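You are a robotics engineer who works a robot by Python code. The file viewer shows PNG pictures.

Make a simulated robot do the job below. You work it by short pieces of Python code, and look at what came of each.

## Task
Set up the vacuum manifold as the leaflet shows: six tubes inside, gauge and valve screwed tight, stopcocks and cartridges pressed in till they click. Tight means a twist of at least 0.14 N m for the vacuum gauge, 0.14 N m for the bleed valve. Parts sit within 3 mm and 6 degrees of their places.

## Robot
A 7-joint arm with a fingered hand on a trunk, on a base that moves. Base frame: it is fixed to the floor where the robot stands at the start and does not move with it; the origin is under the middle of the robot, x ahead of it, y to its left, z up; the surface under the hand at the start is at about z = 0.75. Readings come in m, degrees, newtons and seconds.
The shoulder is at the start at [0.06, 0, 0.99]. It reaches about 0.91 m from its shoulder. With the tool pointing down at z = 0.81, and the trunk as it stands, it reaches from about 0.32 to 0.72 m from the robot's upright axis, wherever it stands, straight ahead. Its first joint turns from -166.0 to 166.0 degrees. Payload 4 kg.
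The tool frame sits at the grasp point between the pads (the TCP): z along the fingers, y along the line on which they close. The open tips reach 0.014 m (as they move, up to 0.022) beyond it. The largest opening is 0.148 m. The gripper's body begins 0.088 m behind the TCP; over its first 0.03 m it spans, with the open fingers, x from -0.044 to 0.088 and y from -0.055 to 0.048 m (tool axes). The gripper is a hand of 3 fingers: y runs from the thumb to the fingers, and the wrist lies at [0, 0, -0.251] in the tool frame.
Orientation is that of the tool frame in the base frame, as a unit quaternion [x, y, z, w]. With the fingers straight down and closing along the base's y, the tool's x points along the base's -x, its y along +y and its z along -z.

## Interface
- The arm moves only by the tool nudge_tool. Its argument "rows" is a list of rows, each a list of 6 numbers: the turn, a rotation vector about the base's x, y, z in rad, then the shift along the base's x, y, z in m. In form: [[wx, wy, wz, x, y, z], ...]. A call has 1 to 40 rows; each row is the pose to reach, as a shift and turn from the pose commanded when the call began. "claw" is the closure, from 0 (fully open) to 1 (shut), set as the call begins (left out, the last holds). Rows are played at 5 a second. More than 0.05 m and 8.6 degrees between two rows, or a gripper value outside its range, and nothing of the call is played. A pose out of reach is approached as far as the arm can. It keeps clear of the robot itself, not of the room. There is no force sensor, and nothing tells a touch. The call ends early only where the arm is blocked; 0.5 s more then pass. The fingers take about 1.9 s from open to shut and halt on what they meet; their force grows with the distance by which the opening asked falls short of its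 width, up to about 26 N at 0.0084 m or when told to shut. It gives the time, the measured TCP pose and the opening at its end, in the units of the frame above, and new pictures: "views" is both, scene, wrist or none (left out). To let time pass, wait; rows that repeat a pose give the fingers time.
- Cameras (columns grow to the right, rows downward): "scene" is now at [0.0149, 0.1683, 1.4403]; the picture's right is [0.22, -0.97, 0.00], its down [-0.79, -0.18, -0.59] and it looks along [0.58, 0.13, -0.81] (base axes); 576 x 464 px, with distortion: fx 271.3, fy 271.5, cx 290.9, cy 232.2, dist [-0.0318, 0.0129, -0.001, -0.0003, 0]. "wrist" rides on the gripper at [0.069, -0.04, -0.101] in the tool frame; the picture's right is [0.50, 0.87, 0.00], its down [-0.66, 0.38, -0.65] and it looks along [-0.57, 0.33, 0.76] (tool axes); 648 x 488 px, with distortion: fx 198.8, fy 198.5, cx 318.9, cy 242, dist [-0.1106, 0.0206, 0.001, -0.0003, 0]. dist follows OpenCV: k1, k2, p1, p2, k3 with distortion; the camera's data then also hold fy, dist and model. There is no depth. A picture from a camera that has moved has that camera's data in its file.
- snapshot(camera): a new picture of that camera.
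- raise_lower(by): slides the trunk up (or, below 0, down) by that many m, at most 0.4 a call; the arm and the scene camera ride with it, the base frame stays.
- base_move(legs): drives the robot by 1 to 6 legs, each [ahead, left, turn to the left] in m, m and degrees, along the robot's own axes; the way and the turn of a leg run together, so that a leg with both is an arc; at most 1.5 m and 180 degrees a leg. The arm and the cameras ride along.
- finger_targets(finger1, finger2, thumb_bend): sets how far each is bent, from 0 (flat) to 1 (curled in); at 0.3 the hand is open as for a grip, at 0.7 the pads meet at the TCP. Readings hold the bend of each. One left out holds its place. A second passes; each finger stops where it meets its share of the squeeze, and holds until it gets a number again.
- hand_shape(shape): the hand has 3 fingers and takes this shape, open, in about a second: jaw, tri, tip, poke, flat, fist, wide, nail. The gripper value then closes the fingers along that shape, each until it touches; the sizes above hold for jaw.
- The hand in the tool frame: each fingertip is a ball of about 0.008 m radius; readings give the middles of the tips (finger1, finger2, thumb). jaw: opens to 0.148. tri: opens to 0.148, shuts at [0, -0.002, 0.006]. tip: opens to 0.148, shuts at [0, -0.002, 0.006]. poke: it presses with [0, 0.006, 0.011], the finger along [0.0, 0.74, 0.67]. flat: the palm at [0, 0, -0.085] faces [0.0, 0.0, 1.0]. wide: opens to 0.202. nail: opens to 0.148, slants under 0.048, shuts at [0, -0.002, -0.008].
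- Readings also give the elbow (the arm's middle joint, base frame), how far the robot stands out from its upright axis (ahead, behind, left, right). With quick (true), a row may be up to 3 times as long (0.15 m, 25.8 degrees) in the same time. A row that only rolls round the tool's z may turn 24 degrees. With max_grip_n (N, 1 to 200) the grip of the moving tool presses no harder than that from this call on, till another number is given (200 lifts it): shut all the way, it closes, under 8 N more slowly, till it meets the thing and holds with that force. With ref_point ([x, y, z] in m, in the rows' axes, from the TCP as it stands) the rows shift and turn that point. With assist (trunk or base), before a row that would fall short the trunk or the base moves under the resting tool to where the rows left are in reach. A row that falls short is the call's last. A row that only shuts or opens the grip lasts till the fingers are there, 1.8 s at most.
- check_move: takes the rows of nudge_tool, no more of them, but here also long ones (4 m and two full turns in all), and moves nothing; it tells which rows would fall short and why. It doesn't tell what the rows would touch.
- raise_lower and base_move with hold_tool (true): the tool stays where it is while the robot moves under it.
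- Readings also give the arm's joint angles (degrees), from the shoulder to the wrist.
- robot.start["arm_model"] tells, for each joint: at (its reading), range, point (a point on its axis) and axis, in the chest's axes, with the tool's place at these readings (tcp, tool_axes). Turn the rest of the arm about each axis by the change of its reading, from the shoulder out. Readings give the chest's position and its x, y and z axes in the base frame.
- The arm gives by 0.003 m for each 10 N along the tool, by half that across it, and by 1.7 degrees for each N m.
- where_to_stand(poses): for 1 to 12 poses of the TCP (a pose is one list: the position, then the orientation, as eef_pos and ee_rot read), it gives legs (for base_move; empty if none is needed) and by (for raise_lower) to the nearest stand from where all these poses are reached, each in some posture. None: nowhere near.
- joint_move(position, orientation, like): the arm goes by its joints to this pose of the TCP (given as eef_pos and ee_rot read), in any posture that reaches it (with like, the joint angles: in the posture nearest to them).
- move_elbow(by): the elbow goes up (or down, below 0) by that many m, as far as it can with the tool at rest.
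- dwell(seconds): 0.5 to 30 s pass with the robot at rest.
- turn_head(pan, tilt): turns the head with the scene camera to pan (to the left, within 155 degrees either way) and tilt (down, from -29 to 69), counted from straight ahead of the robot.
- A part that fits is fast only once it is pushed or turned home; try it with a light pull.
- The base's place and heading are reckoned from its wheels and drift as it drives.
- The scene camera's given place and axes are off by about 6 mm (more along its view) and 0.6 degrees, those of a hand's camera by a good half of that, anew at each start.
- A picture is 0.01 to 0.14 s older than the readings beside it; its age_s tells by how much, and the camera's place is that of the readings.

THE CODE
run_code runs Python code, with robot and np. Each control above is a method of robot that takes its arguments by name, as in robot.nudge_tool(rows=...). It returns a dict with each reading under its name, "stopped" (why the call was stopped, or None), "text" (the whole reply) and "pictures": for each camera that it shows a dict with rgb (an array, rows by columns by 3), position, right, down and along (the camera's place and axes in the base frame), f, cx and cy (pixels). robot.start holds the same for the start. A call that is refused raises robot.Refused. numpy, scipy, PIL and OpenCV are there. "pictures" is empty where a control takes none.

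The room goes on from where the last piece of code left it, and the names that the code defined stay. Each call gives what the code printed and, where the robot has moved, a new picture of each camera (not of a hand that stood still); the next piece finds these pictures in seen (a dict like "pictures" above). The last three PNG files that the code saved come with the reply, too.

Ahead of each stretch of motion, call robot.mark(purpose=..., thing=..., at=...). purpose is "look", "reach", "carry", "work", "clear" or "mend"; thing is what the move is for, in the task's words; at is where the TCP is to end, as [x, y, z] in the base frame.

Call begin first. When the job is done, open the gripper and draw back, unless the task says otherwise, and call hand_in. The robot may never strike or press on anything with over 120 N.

Request:
begin()

```text
The code runs in /workdir/runs/start0.
t: 0.0
eef_pos: [0.4231, 0.0304, 1.0138]
ee_rot: [0.0, 1.0, 0.0, 0.0]
width: 0.1481
shape: jaw
bend: [0.3, 0.3, 0.3]
fingertips: [[0.0706, 0.0404, 0.006], [-0.0708, 0.0411, 0.006], [0.0003, -0.0828, 0.0059]]
joint angles: [-18.0, 1.5, -13.6, 105.6, 0.4, 72.9, -85.7]
elbow: [0.1059, 0.007, 1.3254]
trunk travel left (down, up): [-0.425, 0.165]
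robot x, y, heading: [0.0012, -0.0039, -0.2]
stands out: [0.507, 0.285, 0.34, 0.261]
chest position: [0.0004, 0.0001, 0.9903]
chest axes: [[1.0, 0.0, 0.0], [0.0, 1.0, -0.0001], [0.0, 0.0001, 1.0]]
head pan, tilt: [13.0, 53.8]
at 0 s; pictures: scene, wrist
```

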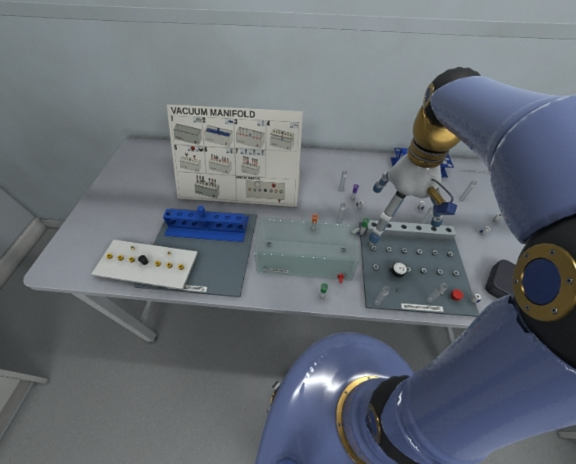

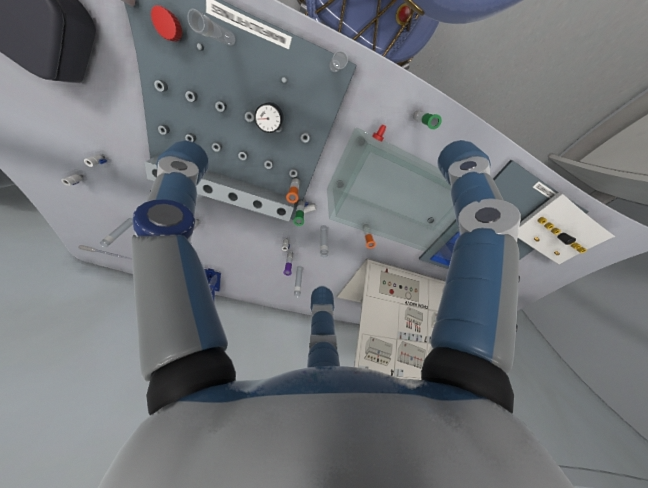

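```python
from PIL import Image
import cv2, os
print(robot.start.keys())
for k,v in robot.start.items():
    if k not in('pictures','text'): print(k,v)
P=robot.start['pictures']
for k in P:
    print(k,{a:b for a,b in P[k].items() if a!='rgb'})
def crop(p,x0,y0,x1,y1,s,name):
    im=p['rgb'] if isinstance(p,dict) else p
    c=cv2.resize(im[y0:y1,x0:x1],None,fx=s,fy=s,interpolation=cv2.INTER_CUBIC)
    Image.fromarray(c).save(name)
crop(P['scene'],160,95,310,215,7,'a.png')
crop(P['scene'],80,190,370,310,4,'b.png')
crop(P['scene'],320,140,530,320,5,'c.png')
```

```text
dict_keys(['stopped', 'text', 't', 'eef_pos', 'ee_rot', 'width', 'shape', 'bend', 'fingertips', 'joint angles', 'elbow', 'trunk travel left (down, up)', 'robot x, y, heading', 'stands out', 'chest position', 'chest axes', 'head pan, tilt', 'pictures', 'arm_model'])
stopped None
t 0.0
eef_pos [0.4231, 0.0304, 1.0138]
ee_rot [0.0, 1.0, 0.0, 0.0]
width 0.1481
shape jaw
bend [0.3, 0.3, 0.3]
fingertips [[0.0706, 0.0404, 0.006], [-0.0708, 0.0411, 0.006], [0.0003, -0.0828, 0.0059]]
joint angles [-18.0, 1.5, -13.6, 105.6, 0.4, 72.9, -85.7]
elbow [0.1059, 0.007, 1.3254]
trunk travel left (down, up) [-0.425, 0.165]
robot x, y, heading [0.0012, -0.0039, -0.2]
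stands out [0.507, 0.285, 0.34, 0.261]
chest position [0.0004, 0.0001, 0.9903]
chest axes [[1.0, 0.0, 0.0], [0.0, 1.0, -0.0001], [0.0, 0.0001, 1.0]]
head pan, tilt [13.0, 53.8]
arm_model {'at': [-18.02, 1.54, -13.6, 105.64, 0.39, 72.87, -85.68], 'range': [[-164.0, 164.0], [-84.0, 118.0], [-147.0, 147.0], [2.0, 147.0], [-164.0, 164.0], [-115.0, 115.0], [-172.0, 172.0]], 'point': [[0.06, -0.0001, -0.1617], [0.06, -0.0001, 0.0002], [0.0626, 0.0008, 0.1011], [0.105, 0.0055, 0.3357], [0.2143, 0.014, 0.3401], [0.4238, 0.0298, 0.2753], [0.4238, 0.0299, 0.2053]], 'axis': [[0.0, 0.0001, -1.0], [-0.3094, 0.9509, 0.0001], [0.0256, 0.0083, 0.9996], [-0.0772, 0.997, -0.0063], [0.9529, 0.072, -0.2946], [-0.0753, 0.9972, 0.0002], [-0.0001, 0.0002, -1.0]], 'slides': [False, False, False, False, False, False, False], 'tcp': [0.4238, 0.0299, 0.0247], 'tool_axes': [[-1.0, 0.0001, 0.0001], [0.0001, 1.0, 0.0002], [-0.0001, 0.0002, -1.0]]}
scene {'position': array([0.0149, 0.1683, 1.4403]), 'right': array([ 2.248e-01, -9.744e-01,  1.000e-04]), 'down': array([-0.7864, -0.1814, -0.5905]), 'along': array([ 0.5754,  0.1327, -0.807 ]), 'f': 271.3, 'cx': 290.9, 'cy': 232.2, 'fy': 271.5, 'dist': array([-0.0318,  0.0129, -0.001 , -0.0003,  0.    ]), 'model': 'radial', 'age_s': 0.05}
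wrist {'position': array([ 0.355 , -0.0093,  1.1161]), 'right': array([-4.999e-01,  8.661e-01,  7.000e-04]), 'down': array([0.6555, 0.3779, 0.6538]), 'along': array([ 0.566 ,  0.3273, -0.7567]), 'f': 198.8, 'cx': 318.9, 'cy': 242.0, 'fy': 198.5, 'dist': array([-0.1106,  0.0206,  0.001 , -0.0003,  0.    ]), 'model': 'radial', 'age_s': 0.051}
at 0 s; pictures: a.png, b.png, c.png
```

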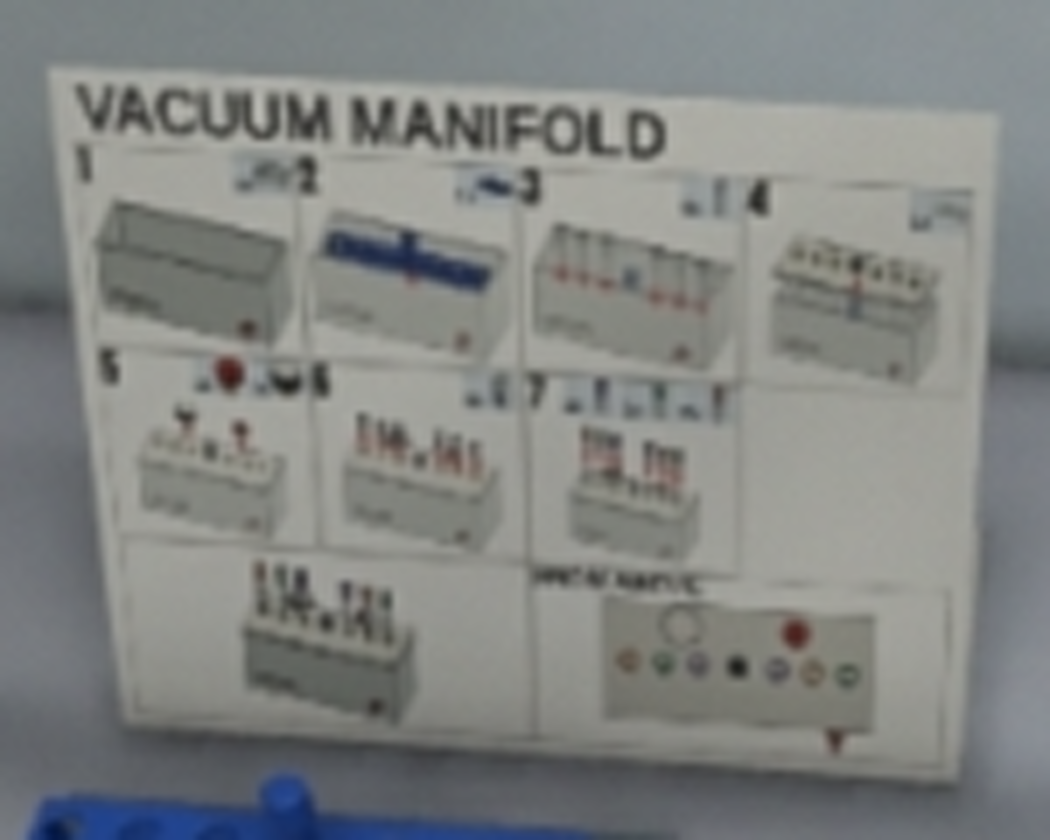

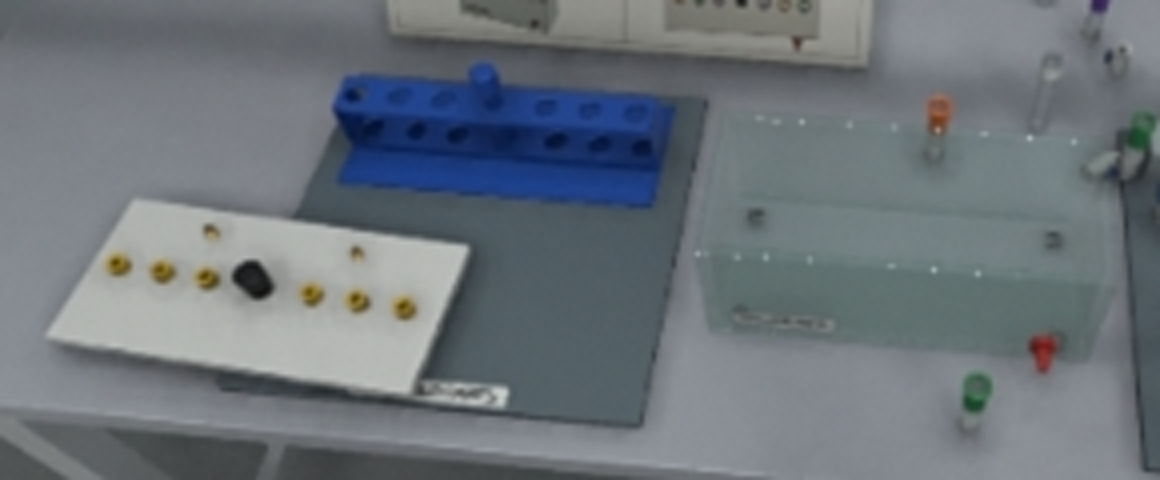

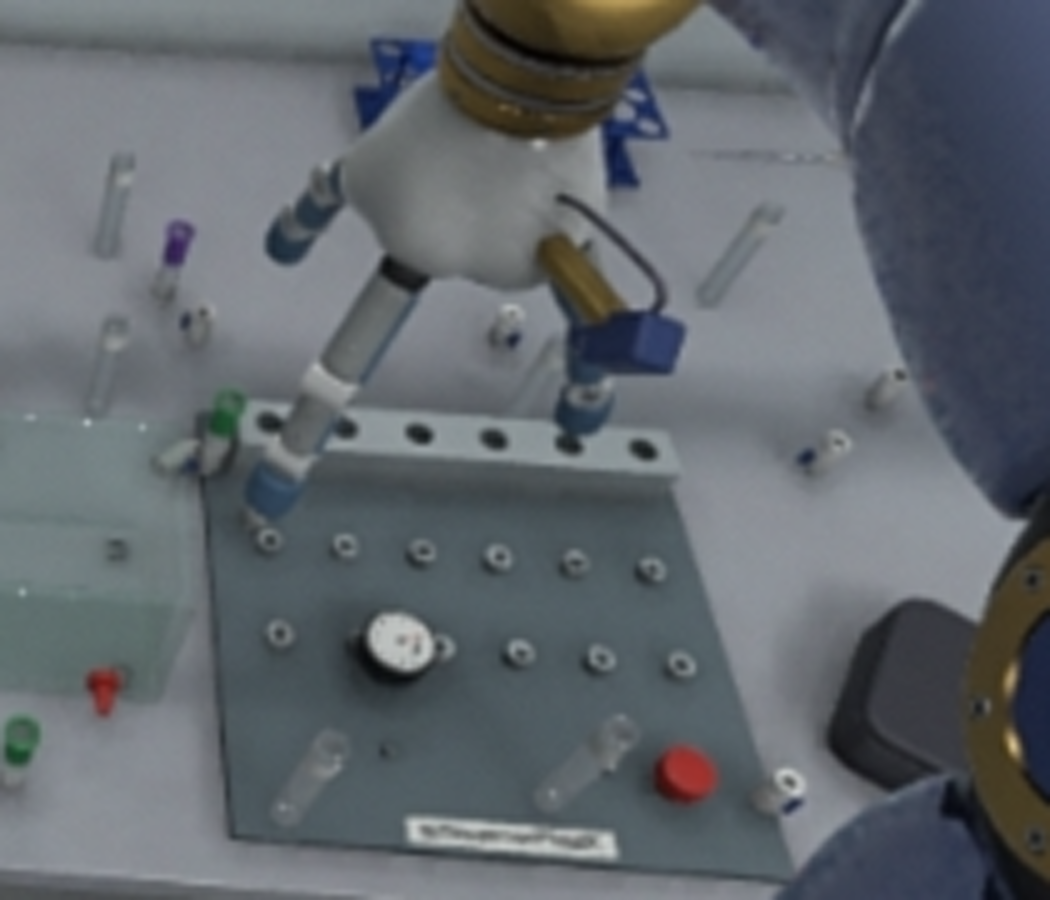

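```python
from scipy.spatial.transform import Rotation as Rot
from scipy.optimize import least_squares
def Kd(p):
    K=np.array([[p['f'],0,p['cx']],[0,p.get('fy',p['f']),p['cy']],[0,0,1.]])
    return K,np.array(p.get('dist',np.zeros(5)),float)
def Rc(p):
    R=np.array([p['right'],p['down'],p['along']],float)
    u,s,vt=np.linalg.svd(R); return u@vt
def proj(p,X):
    X=np.atleast_2d(np.array(X,float)); K,d=Kd(p)
    Y=(X-p['position'])@Rc(p).T
    x=Y[:,0]/Y[:,2]; y=Y[:,1]/Y[:,2]; r2=x*x+y*y
    k=1+d[0]*r2+d[1]*r2**2+d[4]*r2**3
    xd=x*k+2*d[2]*x*y+d[3]*(r2+2*x*x); yd=y*k+d[2]*(r2+2*y*y)+2*d[3]*x*y
    return np.stack([K[0,0]*xd+K[0,2],K[1,1]*yd+K[1,2]],1)
def ray(p,uv):
    K,d=Kd(p); uv=np.array(uv,float).reshape(-1,1,2)
    n=cv2.undistortPointsIter(uv,K,d,None,None,(cv2.TERM_CRITERIA_COUNT|cv2.TERM_CRITERIA_EPS,100,1e-10)).reshape(-1,2)
    v=np.c_[n,np.ones(len(n))]@Rc(p)
    return v/np.linalg.norm(v,axis=1,keepdims=True)
def bp(p,uv,z):
    v=ray(p,uv); t=(z-p['position'][2])/v[:,2]
    return p['position']+v*t[:,None]
def tri(obs):
    A=np.zeros((3,3));b=np.zeros(3)
    for p,uv in obs:
        v=ray(p,uv)[0]; M=np.eye(3)-np.outer(v,v); A+=M; b+=M@p['position']
    X=np.linalg.solve(A,b)
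    return X,[np.round(proj(p,X)[0]-uv,1) for p,uv in obs]
def ortho(p,x0,x1,y0,y1,z,res,name=None,grid=0.05):
    # top view: up = +x, left = +y
    xs=np.arange(x1,x0,-res); ys=np.arange(y1,y0,-res)
    XX,YY=np.meshgrid(xs,ys,indexing='ij')
    uv=proj(p,np.c_[XX.ravel(),YY.ravel(),np.full(XX.size,z)]).astype(np.float32)
    im=cv2.remap(p['rgb'],uv[:,0].reshape(XX.shape),uv[:,1].reshape(XX.shape),cv2.INTER_CUBIC)
    if grid:
        for x in np.arange(np.ceil(x0/grid)*grid,x1,grid):
            r=int(round((x1-x)/res)); cv2.line(im,(0,r),(12,r),(255,255,0),1); cv2.putText(im,'%.3f'%x,(14,r+4),0,0.4,(255,255,0),1)
            for y in np.arange(np.ceil(y0/grid)*grid,y1,grid):
                c=int(round((y1-y)/res)); cv2.drawMarker(im,(c,r),(255,255,0),cv2.MARKER_CROSS,5,1)
        for y in np.arange(np.ceil(y0/grid)*grid,y1,grid):
            c=int(round((y1-y)/res)); cv2.putText(im,'%.3f'%y,(c-18,12),0,0.4,(255,255,0),1)
    if name: Image.fromarray(im).save(name)
    return im
def zoom(p,x0,y0,x1,y1,s,name=None,step=10,pts=None,gain=None):
    im=p['rgb'] if isinstance(p,dict) else p
    x0=max(0,int(x0));y0=max(0,int(y0));x1=int(x1);y1=int(y1)
    c=cv2.resize(im[y0:y1,x0:x1],None,fx=s,fy=s,interpolation=cv2.INTER_CUBIC)
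    if gain:
        lo,hi=np.percentile(c,[0.5,99.5]); c=np.clip((c.astype(float)-lo)/(hi-lo)*255,0,255).astype(np.uint8)
    c=np.ascontiguousarray(c)
    if step:
        for u in range(int(np.ceil(x0/step)*step),x1,step):
            X=int(round((u-x0+.5)*s-.5)); cv2.line(c,(X,0),(X,6),(255,255,0),1); cv2.putText(c,str(u),(X-12,18),0,0.38,(255,255,0),1)
        for v in range(int(np.ceil(y0/step)*step),y1,step):
            Y=int(round((v-y0+.5)*s-.5)); cv2.line(c,(0,Y),(6,Y),(255,255,0),1); cv2.putText(c,str(v),(8,Y+4),0,0.38,(255,255,0),1)
    if pts is not None:
        for u,v in pts:
            if np.isfinite(u) and abs(u)<5000 and abs(v)<5000:
                cv2.circle(c,(int(round((u-x0+.5)*s-.5)),int(round((v-y0+.5)*s-.5))),1,(255,0,255),-1)
    if name: Image.fromarray(c).save(name)
    return c
S0=P['scene'];W0=P['wrist']
zoom(W0,40,0,360,320,3.5,'a.png',20)
zoom(W0,300,80,630,390,3.5,'b.png',20)
ortho(S0,0.25,0.9,-0.5,0.9,0.75,0.001,'c.png',0.1);
```

```text
at 0 s; pictures: a.png, b.png, c.png
```

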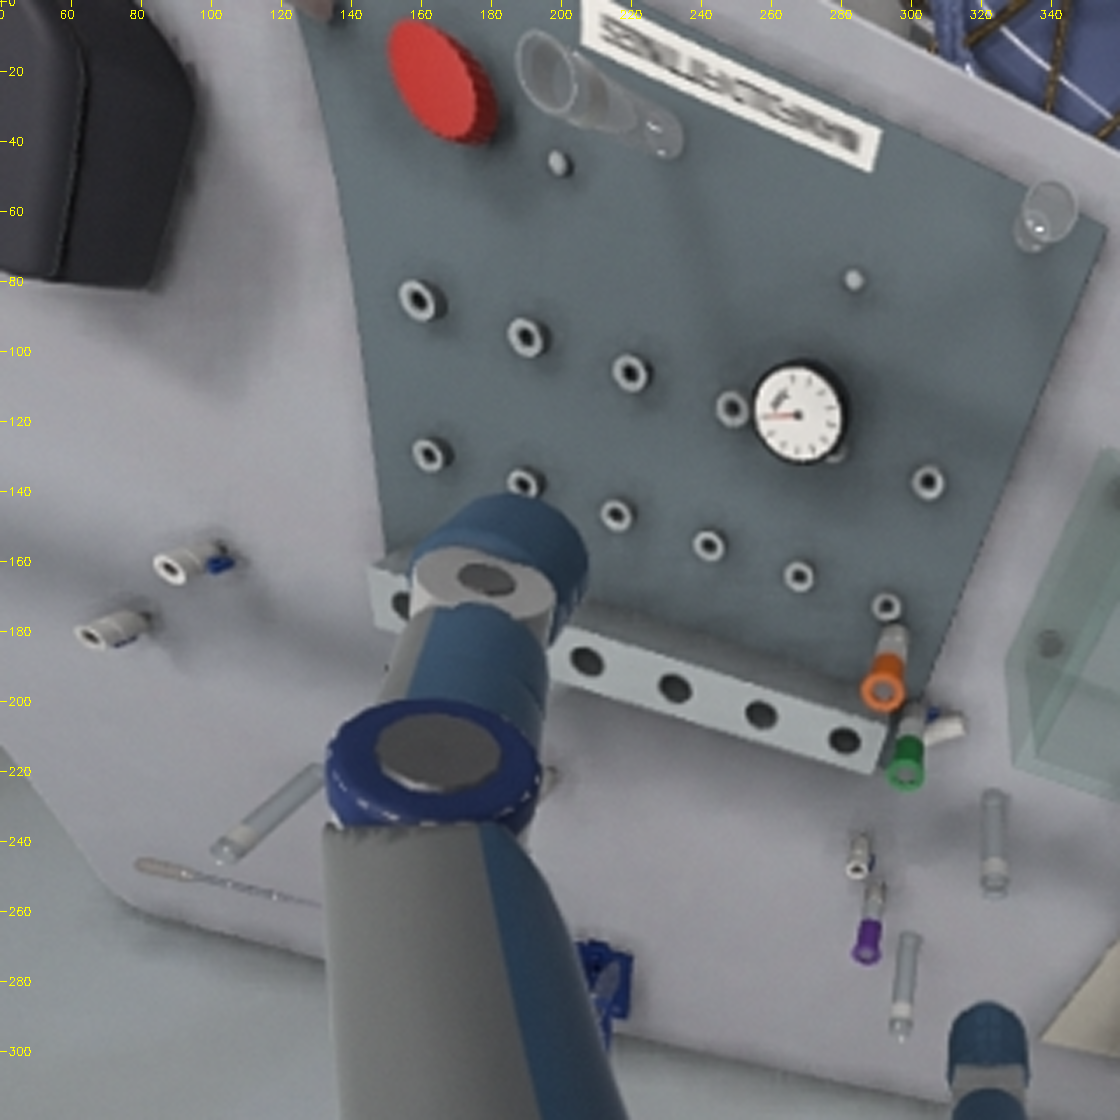

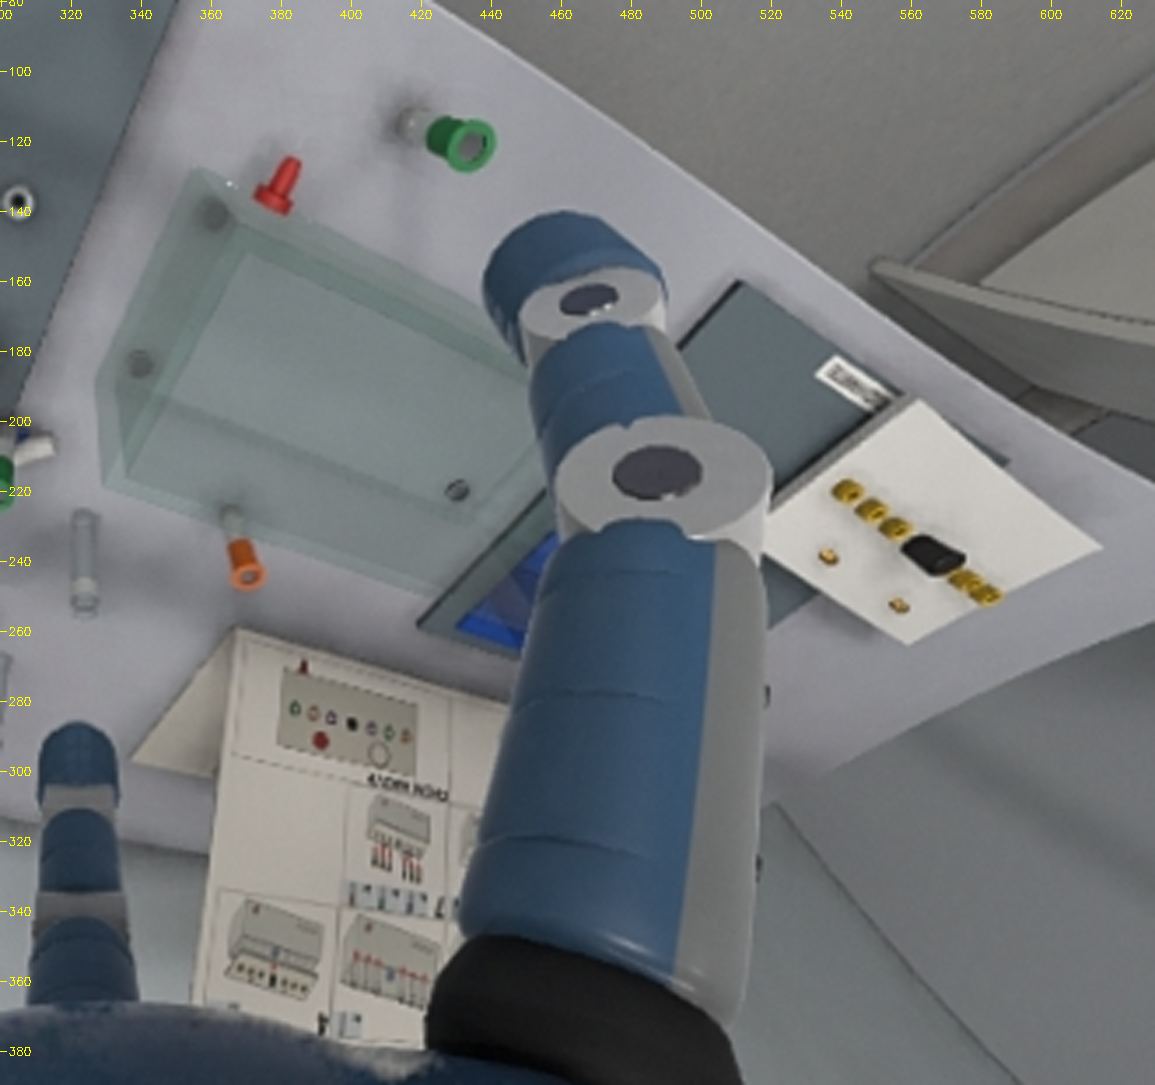

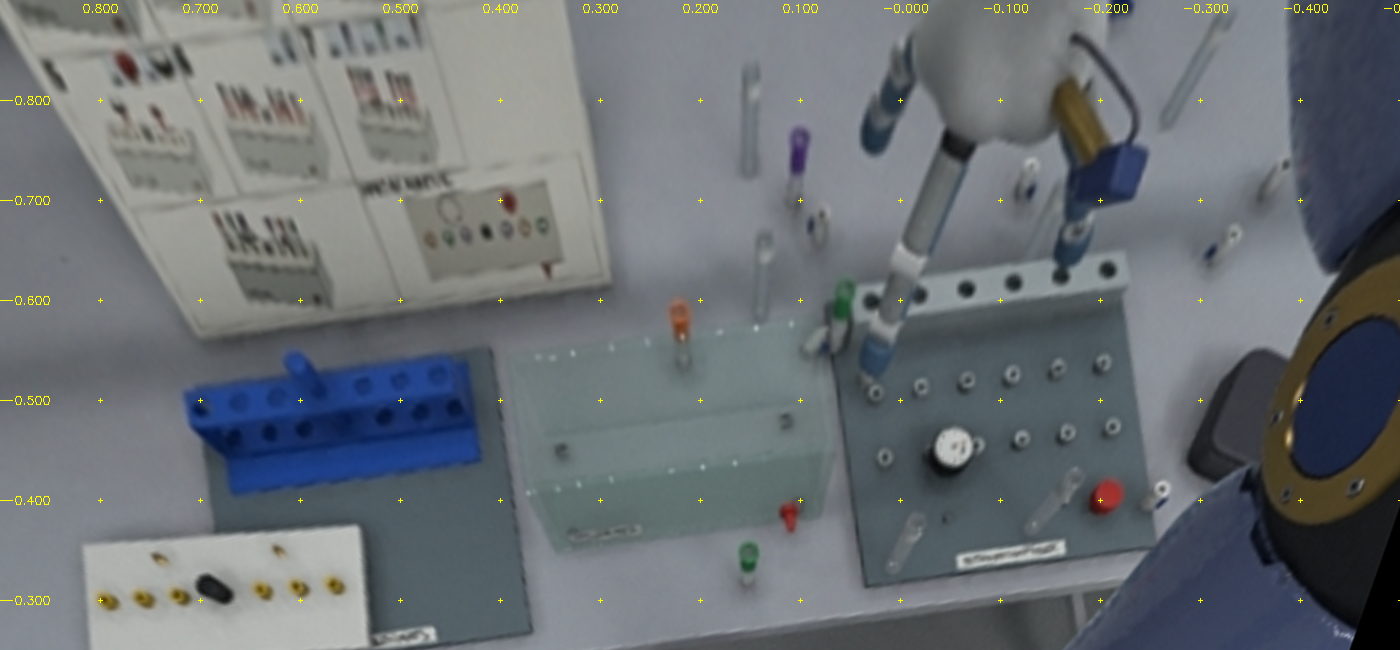

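```python
import time
def sc(x,y): return (320+(x+.5)/5-.5,140+(y+.5)/5-.5)
def wa(x,y): return (40+(x+.5)/3.5-.5,(y+.5)/3.5-.5)
def wb(x,y): return (300+(x+.5)/3.5-.5,80+(y+.5)/3.5-.5)
def sb(x,y): return (80+(x+.5)/4-.5,190+(y+.5)/4-.5)
F={'matNL':(sc(231,836),wa(1106,229)),
'ringA':(sc(279,634),wa(929,481)),'ringB':(sc(681,664),wa(418,299)),'ringC':(sc(652,569),wa(429,454)),'ringD':(sc(345,545),wa(799,576)),
'gauge':(sc(400,642),wa(799,414)),'valve':(sc(686,770),wa(436,80)),'green1top':(sc(20,731),wb(471,144)),'purpletop':(sc(179,233),wa(866,952)),
'green2top':(sc(228,402),wa(905,774)),'orange1top':(sb(939,105),wb(248,575)),'sc_r1top':(sc(838,439),wa(170,568)),'sc_r2top':(sc(897,375),wa(91,635)),
'tubeNLtop':(sc(330,748),wa(1049,209)),'tubeNRtop':(sc(620,731),wa(546,72)),'hole3':(sc(420,434),wa(675,688)),
'lidFL':(sb(47,338),wb(1102,547)),'lidFR':(sb(413,393),wb(919,399)),'lidBL':(sb(134,199),wb(909,644)),'stud1':(sb(211,231),wb(899,604)),'stud2':(sb(357,252),wb(828,555)),
'port6':(sb(405,306),wb(849,490)),'port1':(sb(118,262),wb(988,595)),'pinL':(sb(756,215),wb(457,490)),'nozzle':(sb(1044,368),wb(293,160)),'leafBR':(sb(866,67),wb(236,630))}
for k,(a,b) in F.items():
    X,e=tri([(S0,a),(W0,b)]); print(k,X.round(4),e)
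```

```text
matNL [0.3105 0.0301 0.7522] [array([1.8, 1.3]), array([1.8, 3.9])]
ringA [0.4365 0.0133 0.7549] [array([1.2, 1.1]), array([1.2, 2.5])]
ringB [ 0.4623 -0.2079  0.7727] [array([ 2.9, -0.5]), array([5.9, 1.4])]
ringC [ 0.5276 -0.2011  0.7678] [array([ 2.6, -0.5]), array([4.8, 0.6])]
ringD [ 0.5167 -0.0257  0.7419] [array([0.9, 0.9]), array([0.9, 1.8])]
gauge [ 0.4338 -0.0493  0.7765] [array([1.7, 1. ]), array([2.3, 2.8])]
valve [ 0.3882 -0.1958  0.7871] [array([ 3.5, -0.4]), array([8.5, 4.3])]
green1top [0.3117 0.1506 0.8188] [array([1.2, 1.7]), array([0.6, 3.8])]
purpletop [0.7043 0.1061 0.8042] [array([ 0.2, -0.7]), array([ 0.4, -0.8])]
green2top [0.562  0.065  0.8046] [array([0. , 0.2]), array([-0. ,  0.3])]
orange1top [0.5341 0.2159 0.8144] [array([0. , 0.5]), array([-0.1,  0.7])]
sc_r1top [ 0.6003 -0.2801  0.8284] [array([ 0.9, -1.5]), array([ 2.4, -2.2])]
sc_r2top [ 0.6522 -0.3174  0.8352] [array([ 0.2, -1.4]), array([ 1. , -2.4])]
tubeNLtop [0.3267 0.0038 0.8408] [array([2.2, 1.3]), array([2.8, 5.1])]
tubeNRtop [ 0.3663 -0.1331  0.8484] [array([ 3.5, -0. ]), array([8.8, 5.6])]
hole3 [ 0.6144 -0.0693  0.7445] [array([0.2, 0.4]), array([0.2, 0.6])]
lidFL [0.2172 0.7677 0.7865] [array([0.4, 1.7]), array([-0.4,  1.8])]
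lidFR [0.239  0.5076 0.7849] [array([0.5, 1.6]), array([-0.3,  2.1])]
lidBL [0.3314 0.7781 0.7864] [array([0.3, 1.7]), array([-0.2,  1.8])]
stud1 [0.3178 0.7034 0.7897] [array([0.3, 1.8]), array([-0.3,  1.9])]
stud2 [0.3272 0.5936 0.7875] [array([0.3, 1.7]), array([-0.2,  2. ])]
port6 [0.2941 0.539  0.7895] [array([0.5, 1.8]), array([-0.3,  2.3])]
port1 [0.2773 0.7495 0.7934] [array([0.4, 2.1]), array([-0.3,  2.2])]
pinL [0.4442 0.3358 0.7541] [array([0.3, 1.1]), array([-0.1,  1.5])]
nozzle [0.3542 0.1076 0.7781] [array([1. , 1.3]), array([0.7, 2.8])]
leafBR [0.6162 0.2888 0.7519] [array([-0. , -0.3]), array([ 0.1, -0.3])]
at 0 s; pictures: none, as the robot has not moved
```

```python
zoom(W0,280,0,560,110,4,'a.png',20)
for uv in [(470,22),(440,20),(420,12),(500,17)]:
    print(uv,[bp(W0,uv,z)[0].round(3) for z in (0.95,0.85,0.75,0.6)])
print('edge',bp(S0,[(25,285),(150,300),(300,319),(465,330)],0.75).round(3))
print('edge w',bp(W0,[(300,12),(400,66),(520,140),(640,222)],0.75).round(3))
q=[0,1,0,0]
print(robot.where_to_stand(poses=[[0.47,0.56,0.86]+q,[0.47,0.56,0.99]+q,[0.45,0.22,0.99]+q,[0.73,0.15,0.84]+q,[0.33,0.0,0.84]+q,[0.64,-0.125,0.84]+q,[0.285,0.64,0.8]+q])['text'])
print(robot.where_to_stand(poses=[[0.47,0.56,0.86]+q,[0.45,0.22,0.99]+q,[0.73,0.15,0.84]+q,[0.33,0.0,0.84]+q,[0.77,-0.265,0.84]+q])['text'])
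```

```text
(470, 22) [array([0.279, 0.053, 0.95 ]), array([0.233, 0.091, 0.85 ]), array([0.187, 0.129, 0.75 ]), array([0.118, 0.186, 0.6  ])]
(440, 20) [array([0.288, 0.037, 0.95 ]), array([0.247, 0.065, 0.85 ]), array([0.207, 0.093, 0.75 ]), array([0.146, 0.134, 0.6  ])]
(420, 12) [array([0.292, 0.024, 0.95 ]), array([0.254, 0.044, 0.85 ]), array([0.216, 0.064, 0.75 ]), array([0.159, 0.094, 0.6  ])]
(500, 17) [array([0.269, 0.067, 0.95 ]), array([0.217, 0.113, 0.85 ]), array([0.165, 0.159, 0.75 ]), array([0.087, 0.229, 0.6  ])]
edge [[ 0.16   0.967  0.75 ]
 [ 0.202  0.6    0.75 ]
 [ 0.244  0.197  0.75 ]
 [ 0.308 -0.215  0.75 ]]
edge w [[ 0.297 -0.071  0.75 ]
 [ 0.274  0.081  0.75 ]
 [ 0.225  0.347  0.75 ]
 [ 0.158  0.825  0.75 ]]
legs: [[0.15, 0.225, 0.0], [0.0, 0.0, 15.0]]
by: 0.1
legs: None
by: None
at 0 s; pictures: scene, wrist, a.png
```

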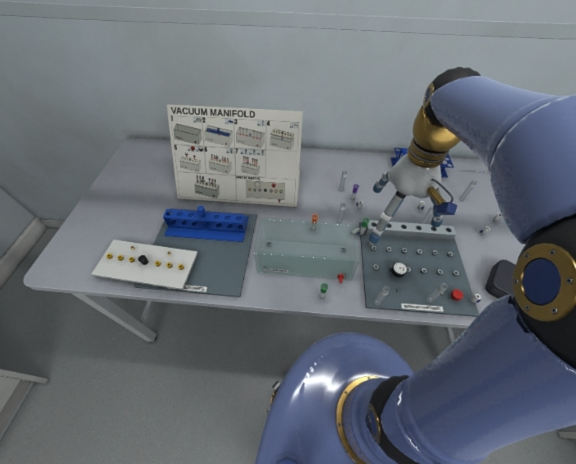

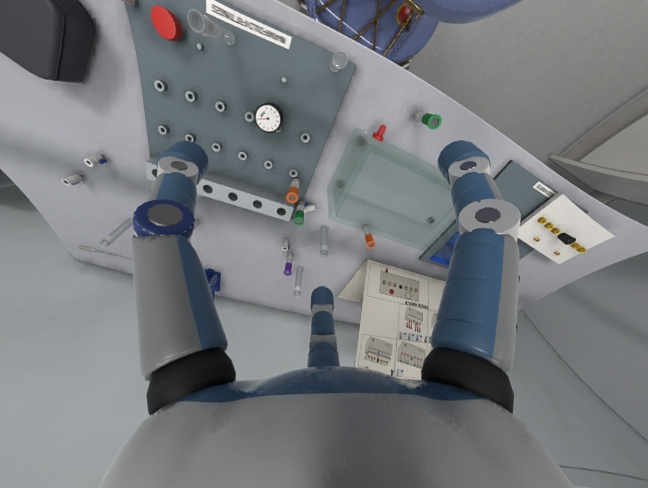

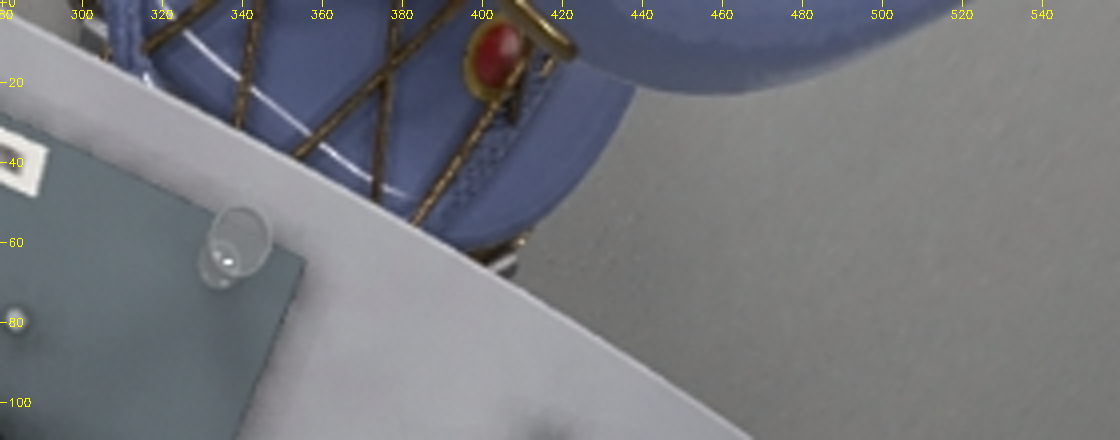

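```python
rays=[(S0['position'],ray(S0,uv)[0]) for uv in [(340,333),(300,352),(277,390),(258,452),(400,358),(370,337)]]+[(W0['position'],ray(W0,uv)[0]) for uv in [(460,23),(430,19),(490,18),(518,2)]]
def f(x): return [np.linalg.norm(np.cross(x[:3]-o,v))-x[3] for o,v in rays]
r=least_squares(f,[0.06,0,0.9,0.15]);print(r.x.round(3),r.fun.round(3))
for o,v in rays:
    # closest approach to J1 axis
    t=-((o[:2]-[0.06,0])@v[:2])/(v[:2]@v[:2]); print([ (z,round(float(np.linalg.norm((o+v*(z-o[2])/v[2])[:2]-[0.06,0])),3)) for z in (1.05,0.95,0.85,0.75,0.6)])
print(tri([(S0,(274,392)),(W0,(406,65))]))
```

```text
[0.03  0.042 0.784 0.183] [ 0.009  0.003 -0.009  0.006 -0.009  0.005  0.001  0.006 -0.003 -0.009]
[(1.05, 0.147), (0.95, 0.158), (0.85, 0.174), (0.75, 0.195), (0.6, 0.232)]
[(1.05, 0.18), (0.95, 0.188), (0.85, 0.197), (0.75, 0.209), (0.6, 0.23)]
[(1.05, 0.194), (0.95, 0.201), (0.85, 0.207), (0.75, 0.215), (0.6, 0.226)]
[(1.05, 0.213), (0.95, 0.223), (0.85, 0.234), (0.75, 0.244), (0.6, 0.26)]
[(1.05, 0.075), (0.95, 0.09), (0.85, 0.119), (0.75, 0.154), (0.6, 0.212)]
[(1.05, 0.117), (0.95, 0.129), (0.85, 0.151), (0.75, 0.179), (0.6, 0.227)]
[(1.05, 0.266), (0.95, 0.227), (0.85, 0.197), (0.75, 0.179), (0.6, 0.184)]
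[(1.05, 0.27), (0.95, 0.233), (0.85, 0.2), (0.75, 0.173), (0.6, 0.151)]
[(1.05, 0.263), (0.95, 0.221), (0.85, 0.193), (0.75, 0.186), (0.6, 0.217)]
[(1.05, 0.259), (0.95, 0.213), (0.85, 0.187), (0.75, 0.189), (0.6, 0.238)]
(array([0.11868231, 0.26205834, 0.11263501]), [array([0.9, 1. ]), array([0.4, 1.4])])
at 0 s; pictures: none, as the robot has not moved
```

```python
import pickle
LOG=[]   # all pictures with readings
BASE=[0] # index of base stand
def keep(r,tag=''):
    out={}
    for k,p in r['pictures'].items():
        p=dict(p); p['cam']=k; p['base']=BASE[0]; p['tag']=tag; p['id']=len(LOG)
        p['eef']=np.array(r.get('eef_pos',ST.get('eef_pos'))); p['q']=np.array(r.get('ee_rot',ST.get('ee_rot')))
        p['tips']=r.get('fingertips',ST.get('fingertips')); p['width']=r.get('width',ST.get('width'))
        LOG.append(p); out[k]=p
    return out
ST=dict(robot.start)
o=keep(robot.start,'start'); S0=o['scene'];W0=o['wrist']
def upd(r):
    for k,v in r.items():
        if k not in('pictures',): ST[k]=v
def show(r):
    print({k:r.get(k) for k in ('stopped','t','eef_pos','ee_rot','width','joint angles')})
def snap(cam,tag=''):
    r=robot.snapshot(camera=cam); return keep(r,tag)[cam]
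robot.mark(purpose='reach',thing='tube rack',at=[0.40,0.20,1.014])
r=robot.base_move(legs=[[-0.015,0.17,0]]); BASE[0]=1; upd(r); print(r['text'])
S1=keep(r,'A')['scene']; W1=snap('wrist','A')
zoom(S1,200,80,390,230,6,'a.png',20)
zoom(S1,390,120,576,340,5,'b.png',20)
zoom(W1,40,0,360,320,3.5,'c.png',20);
```

```text
t: 1.9
eef_pos: [0.4082, 0.1978, 1.0141]
ee_rot: [0.002, 1.0, 0.0, 0.001]
width: 0.1481
shape: jaw
bend: [0.3, 0.3, 0.3]
fingertips: [[0.0706, 0.0404, 0.006], [-0.0708, 0.0411, 0.006], [0.0003, -0.0828, 0.0059]]
joint angles: [-18.0, 1.5, -13.6, 105.6, 0.4, 72.9, -85.7]
elbow: [0.0883, 0.172, 1.3262]
trunk travel left (down, up): [-0.425, 0.165]
robot x, y, heading: [-0.0144, 0.1707, -0.2]
stands out: [0.507, 0.302, 0.34, 0.29]
chest position: [-0.0147, 0.1699, 0.9901]
chest axes: [[1.0, -0.0031, -0.0002], [0.0031, 1.0, -0.0002], [0.0002, 0.0002, 1.0]]
head pan, tilt: [13.0, 53.8]
at 2 s; pictures: scene, wrist, a.png, b.png, c.png
```

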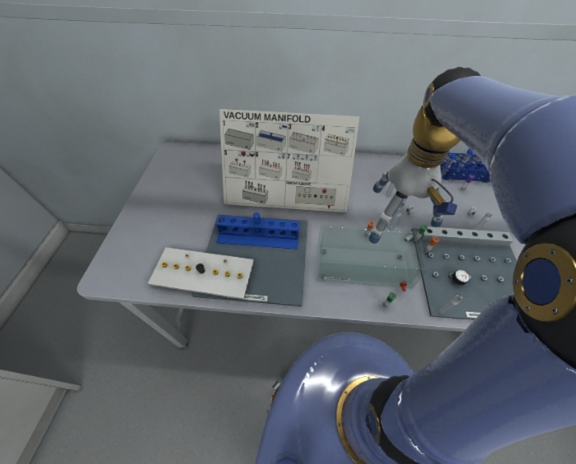

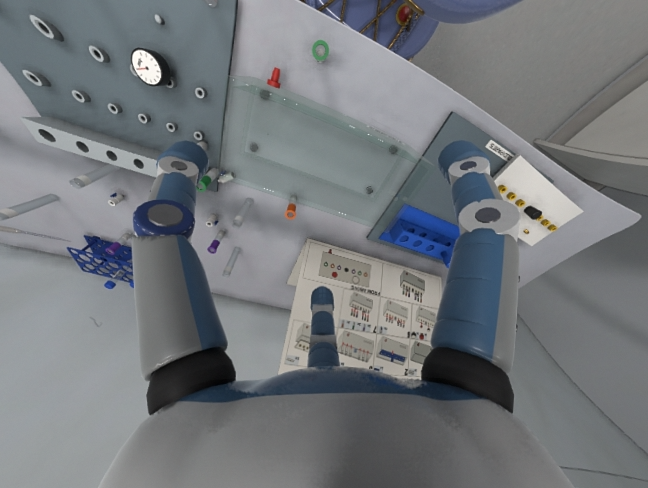

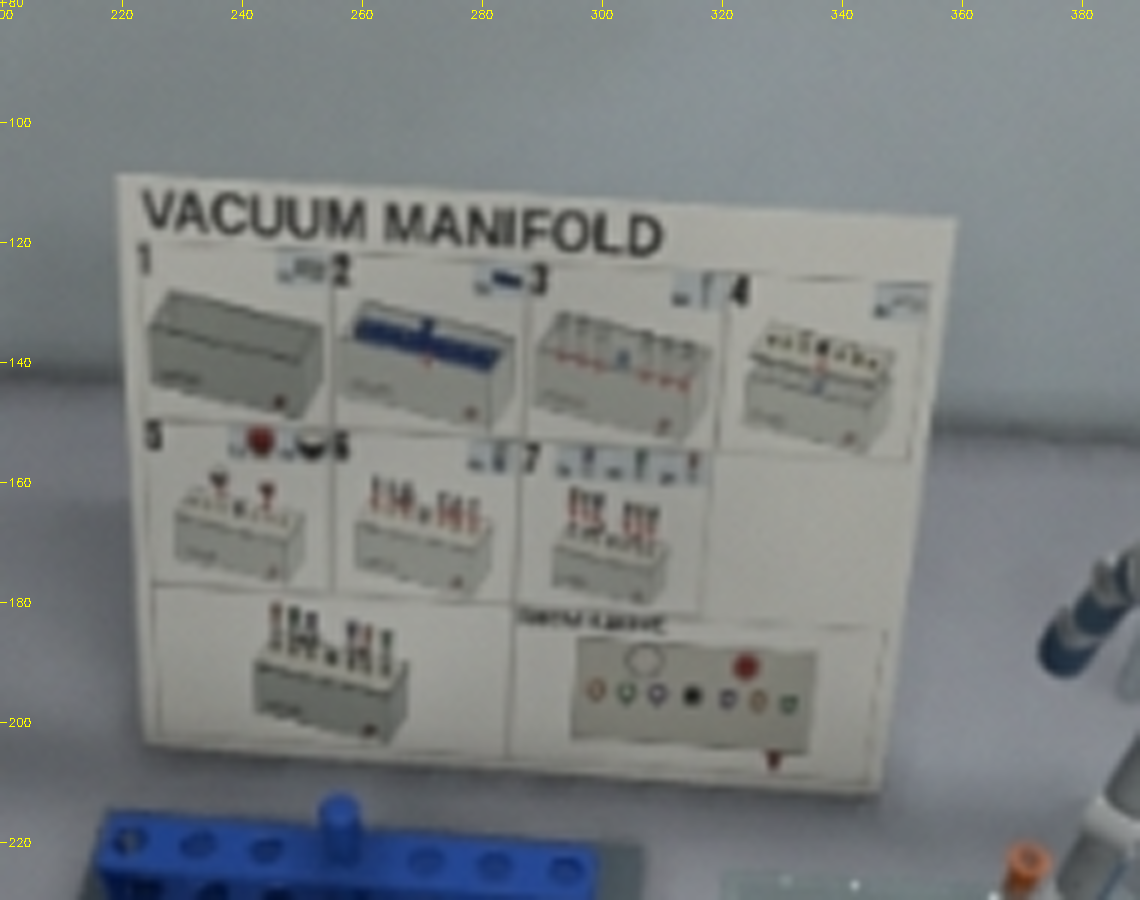

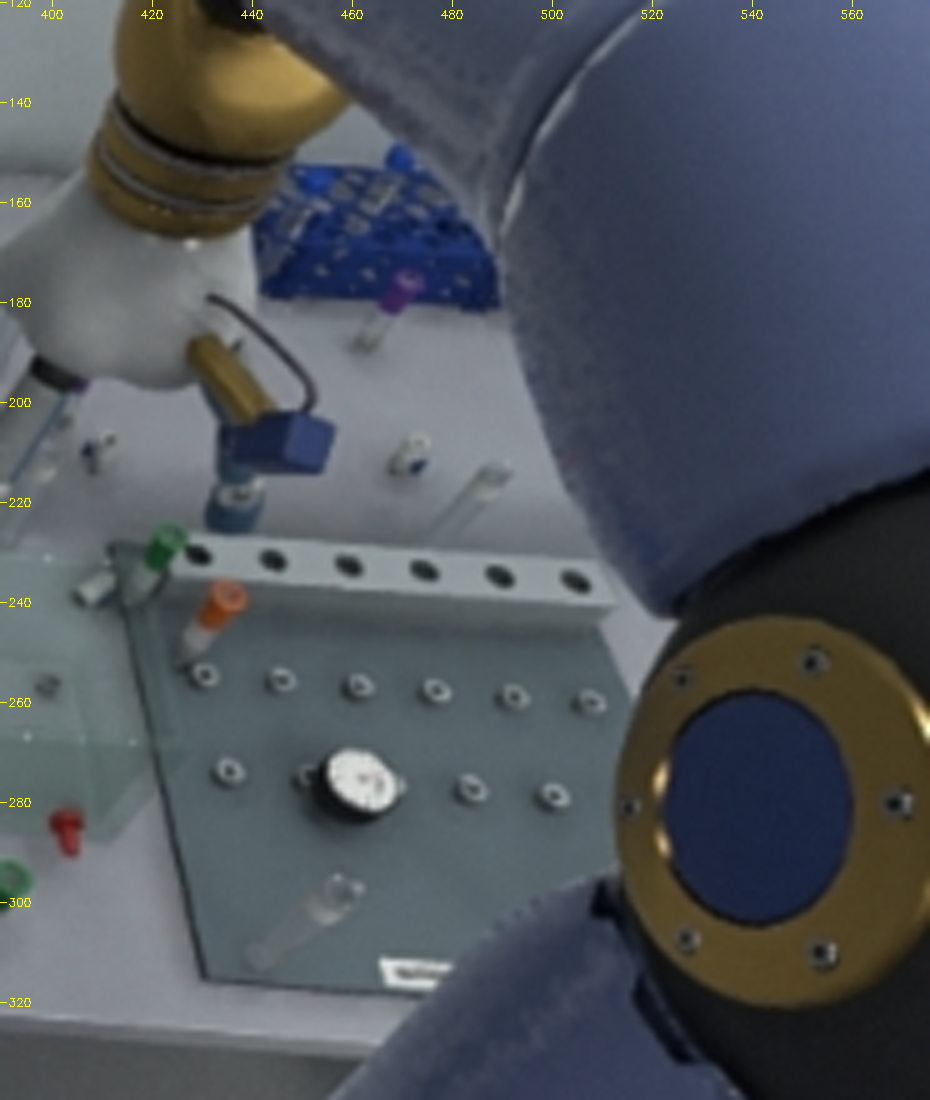

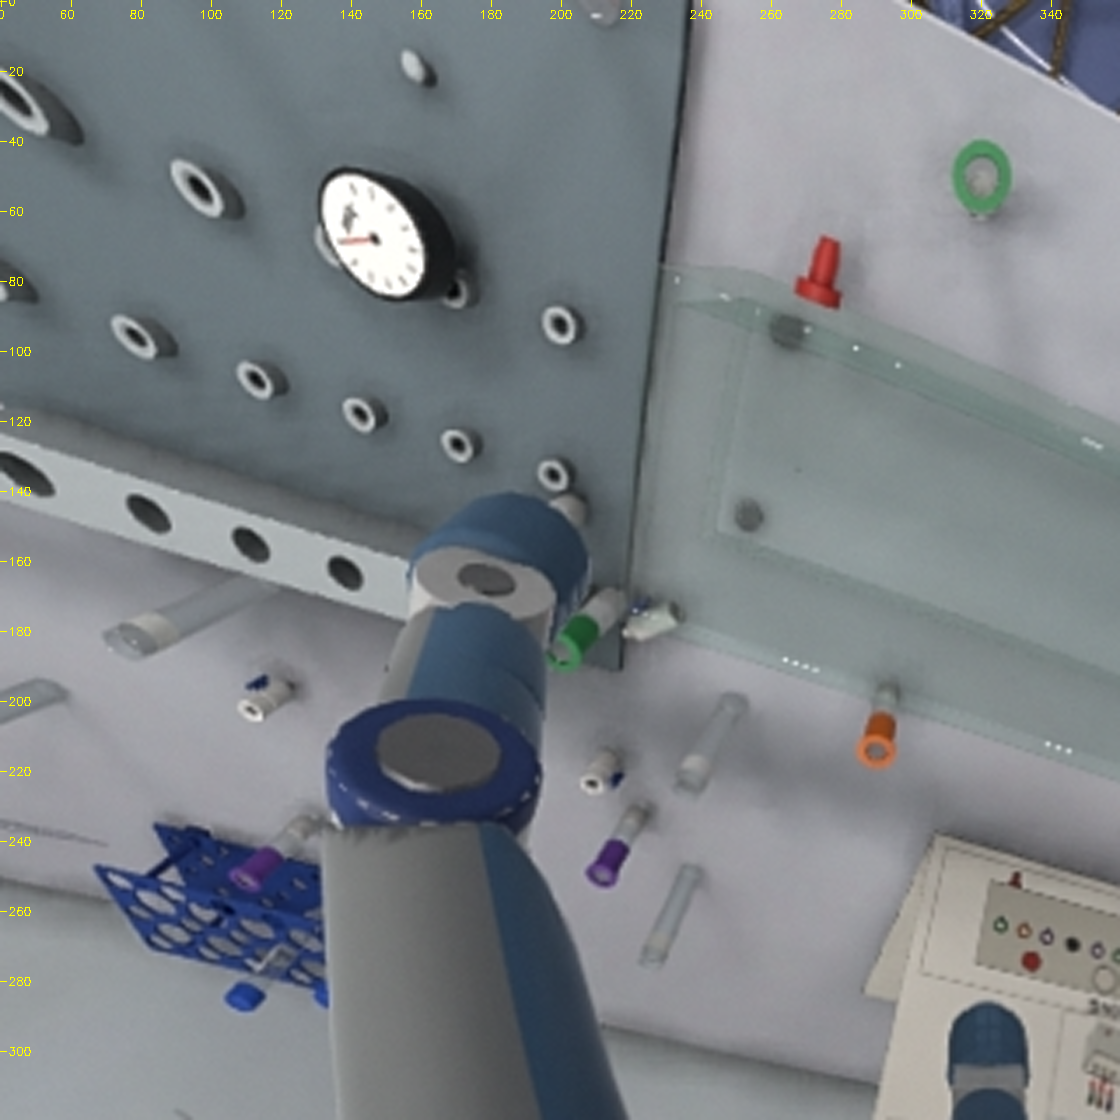

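```python
zoom(W1,215,55,465,265,5,'a.png',20,gain=True)
im=zoom(W1,275,230,455,385,7,None,0); Image.fromarray(im[::-1,::-1]).save('b.png')
zoom(S1,140,200,430,315,4.5,'c.png',20);
```

```text
at 2 s; pictures: a.png, b.png, c.png
```

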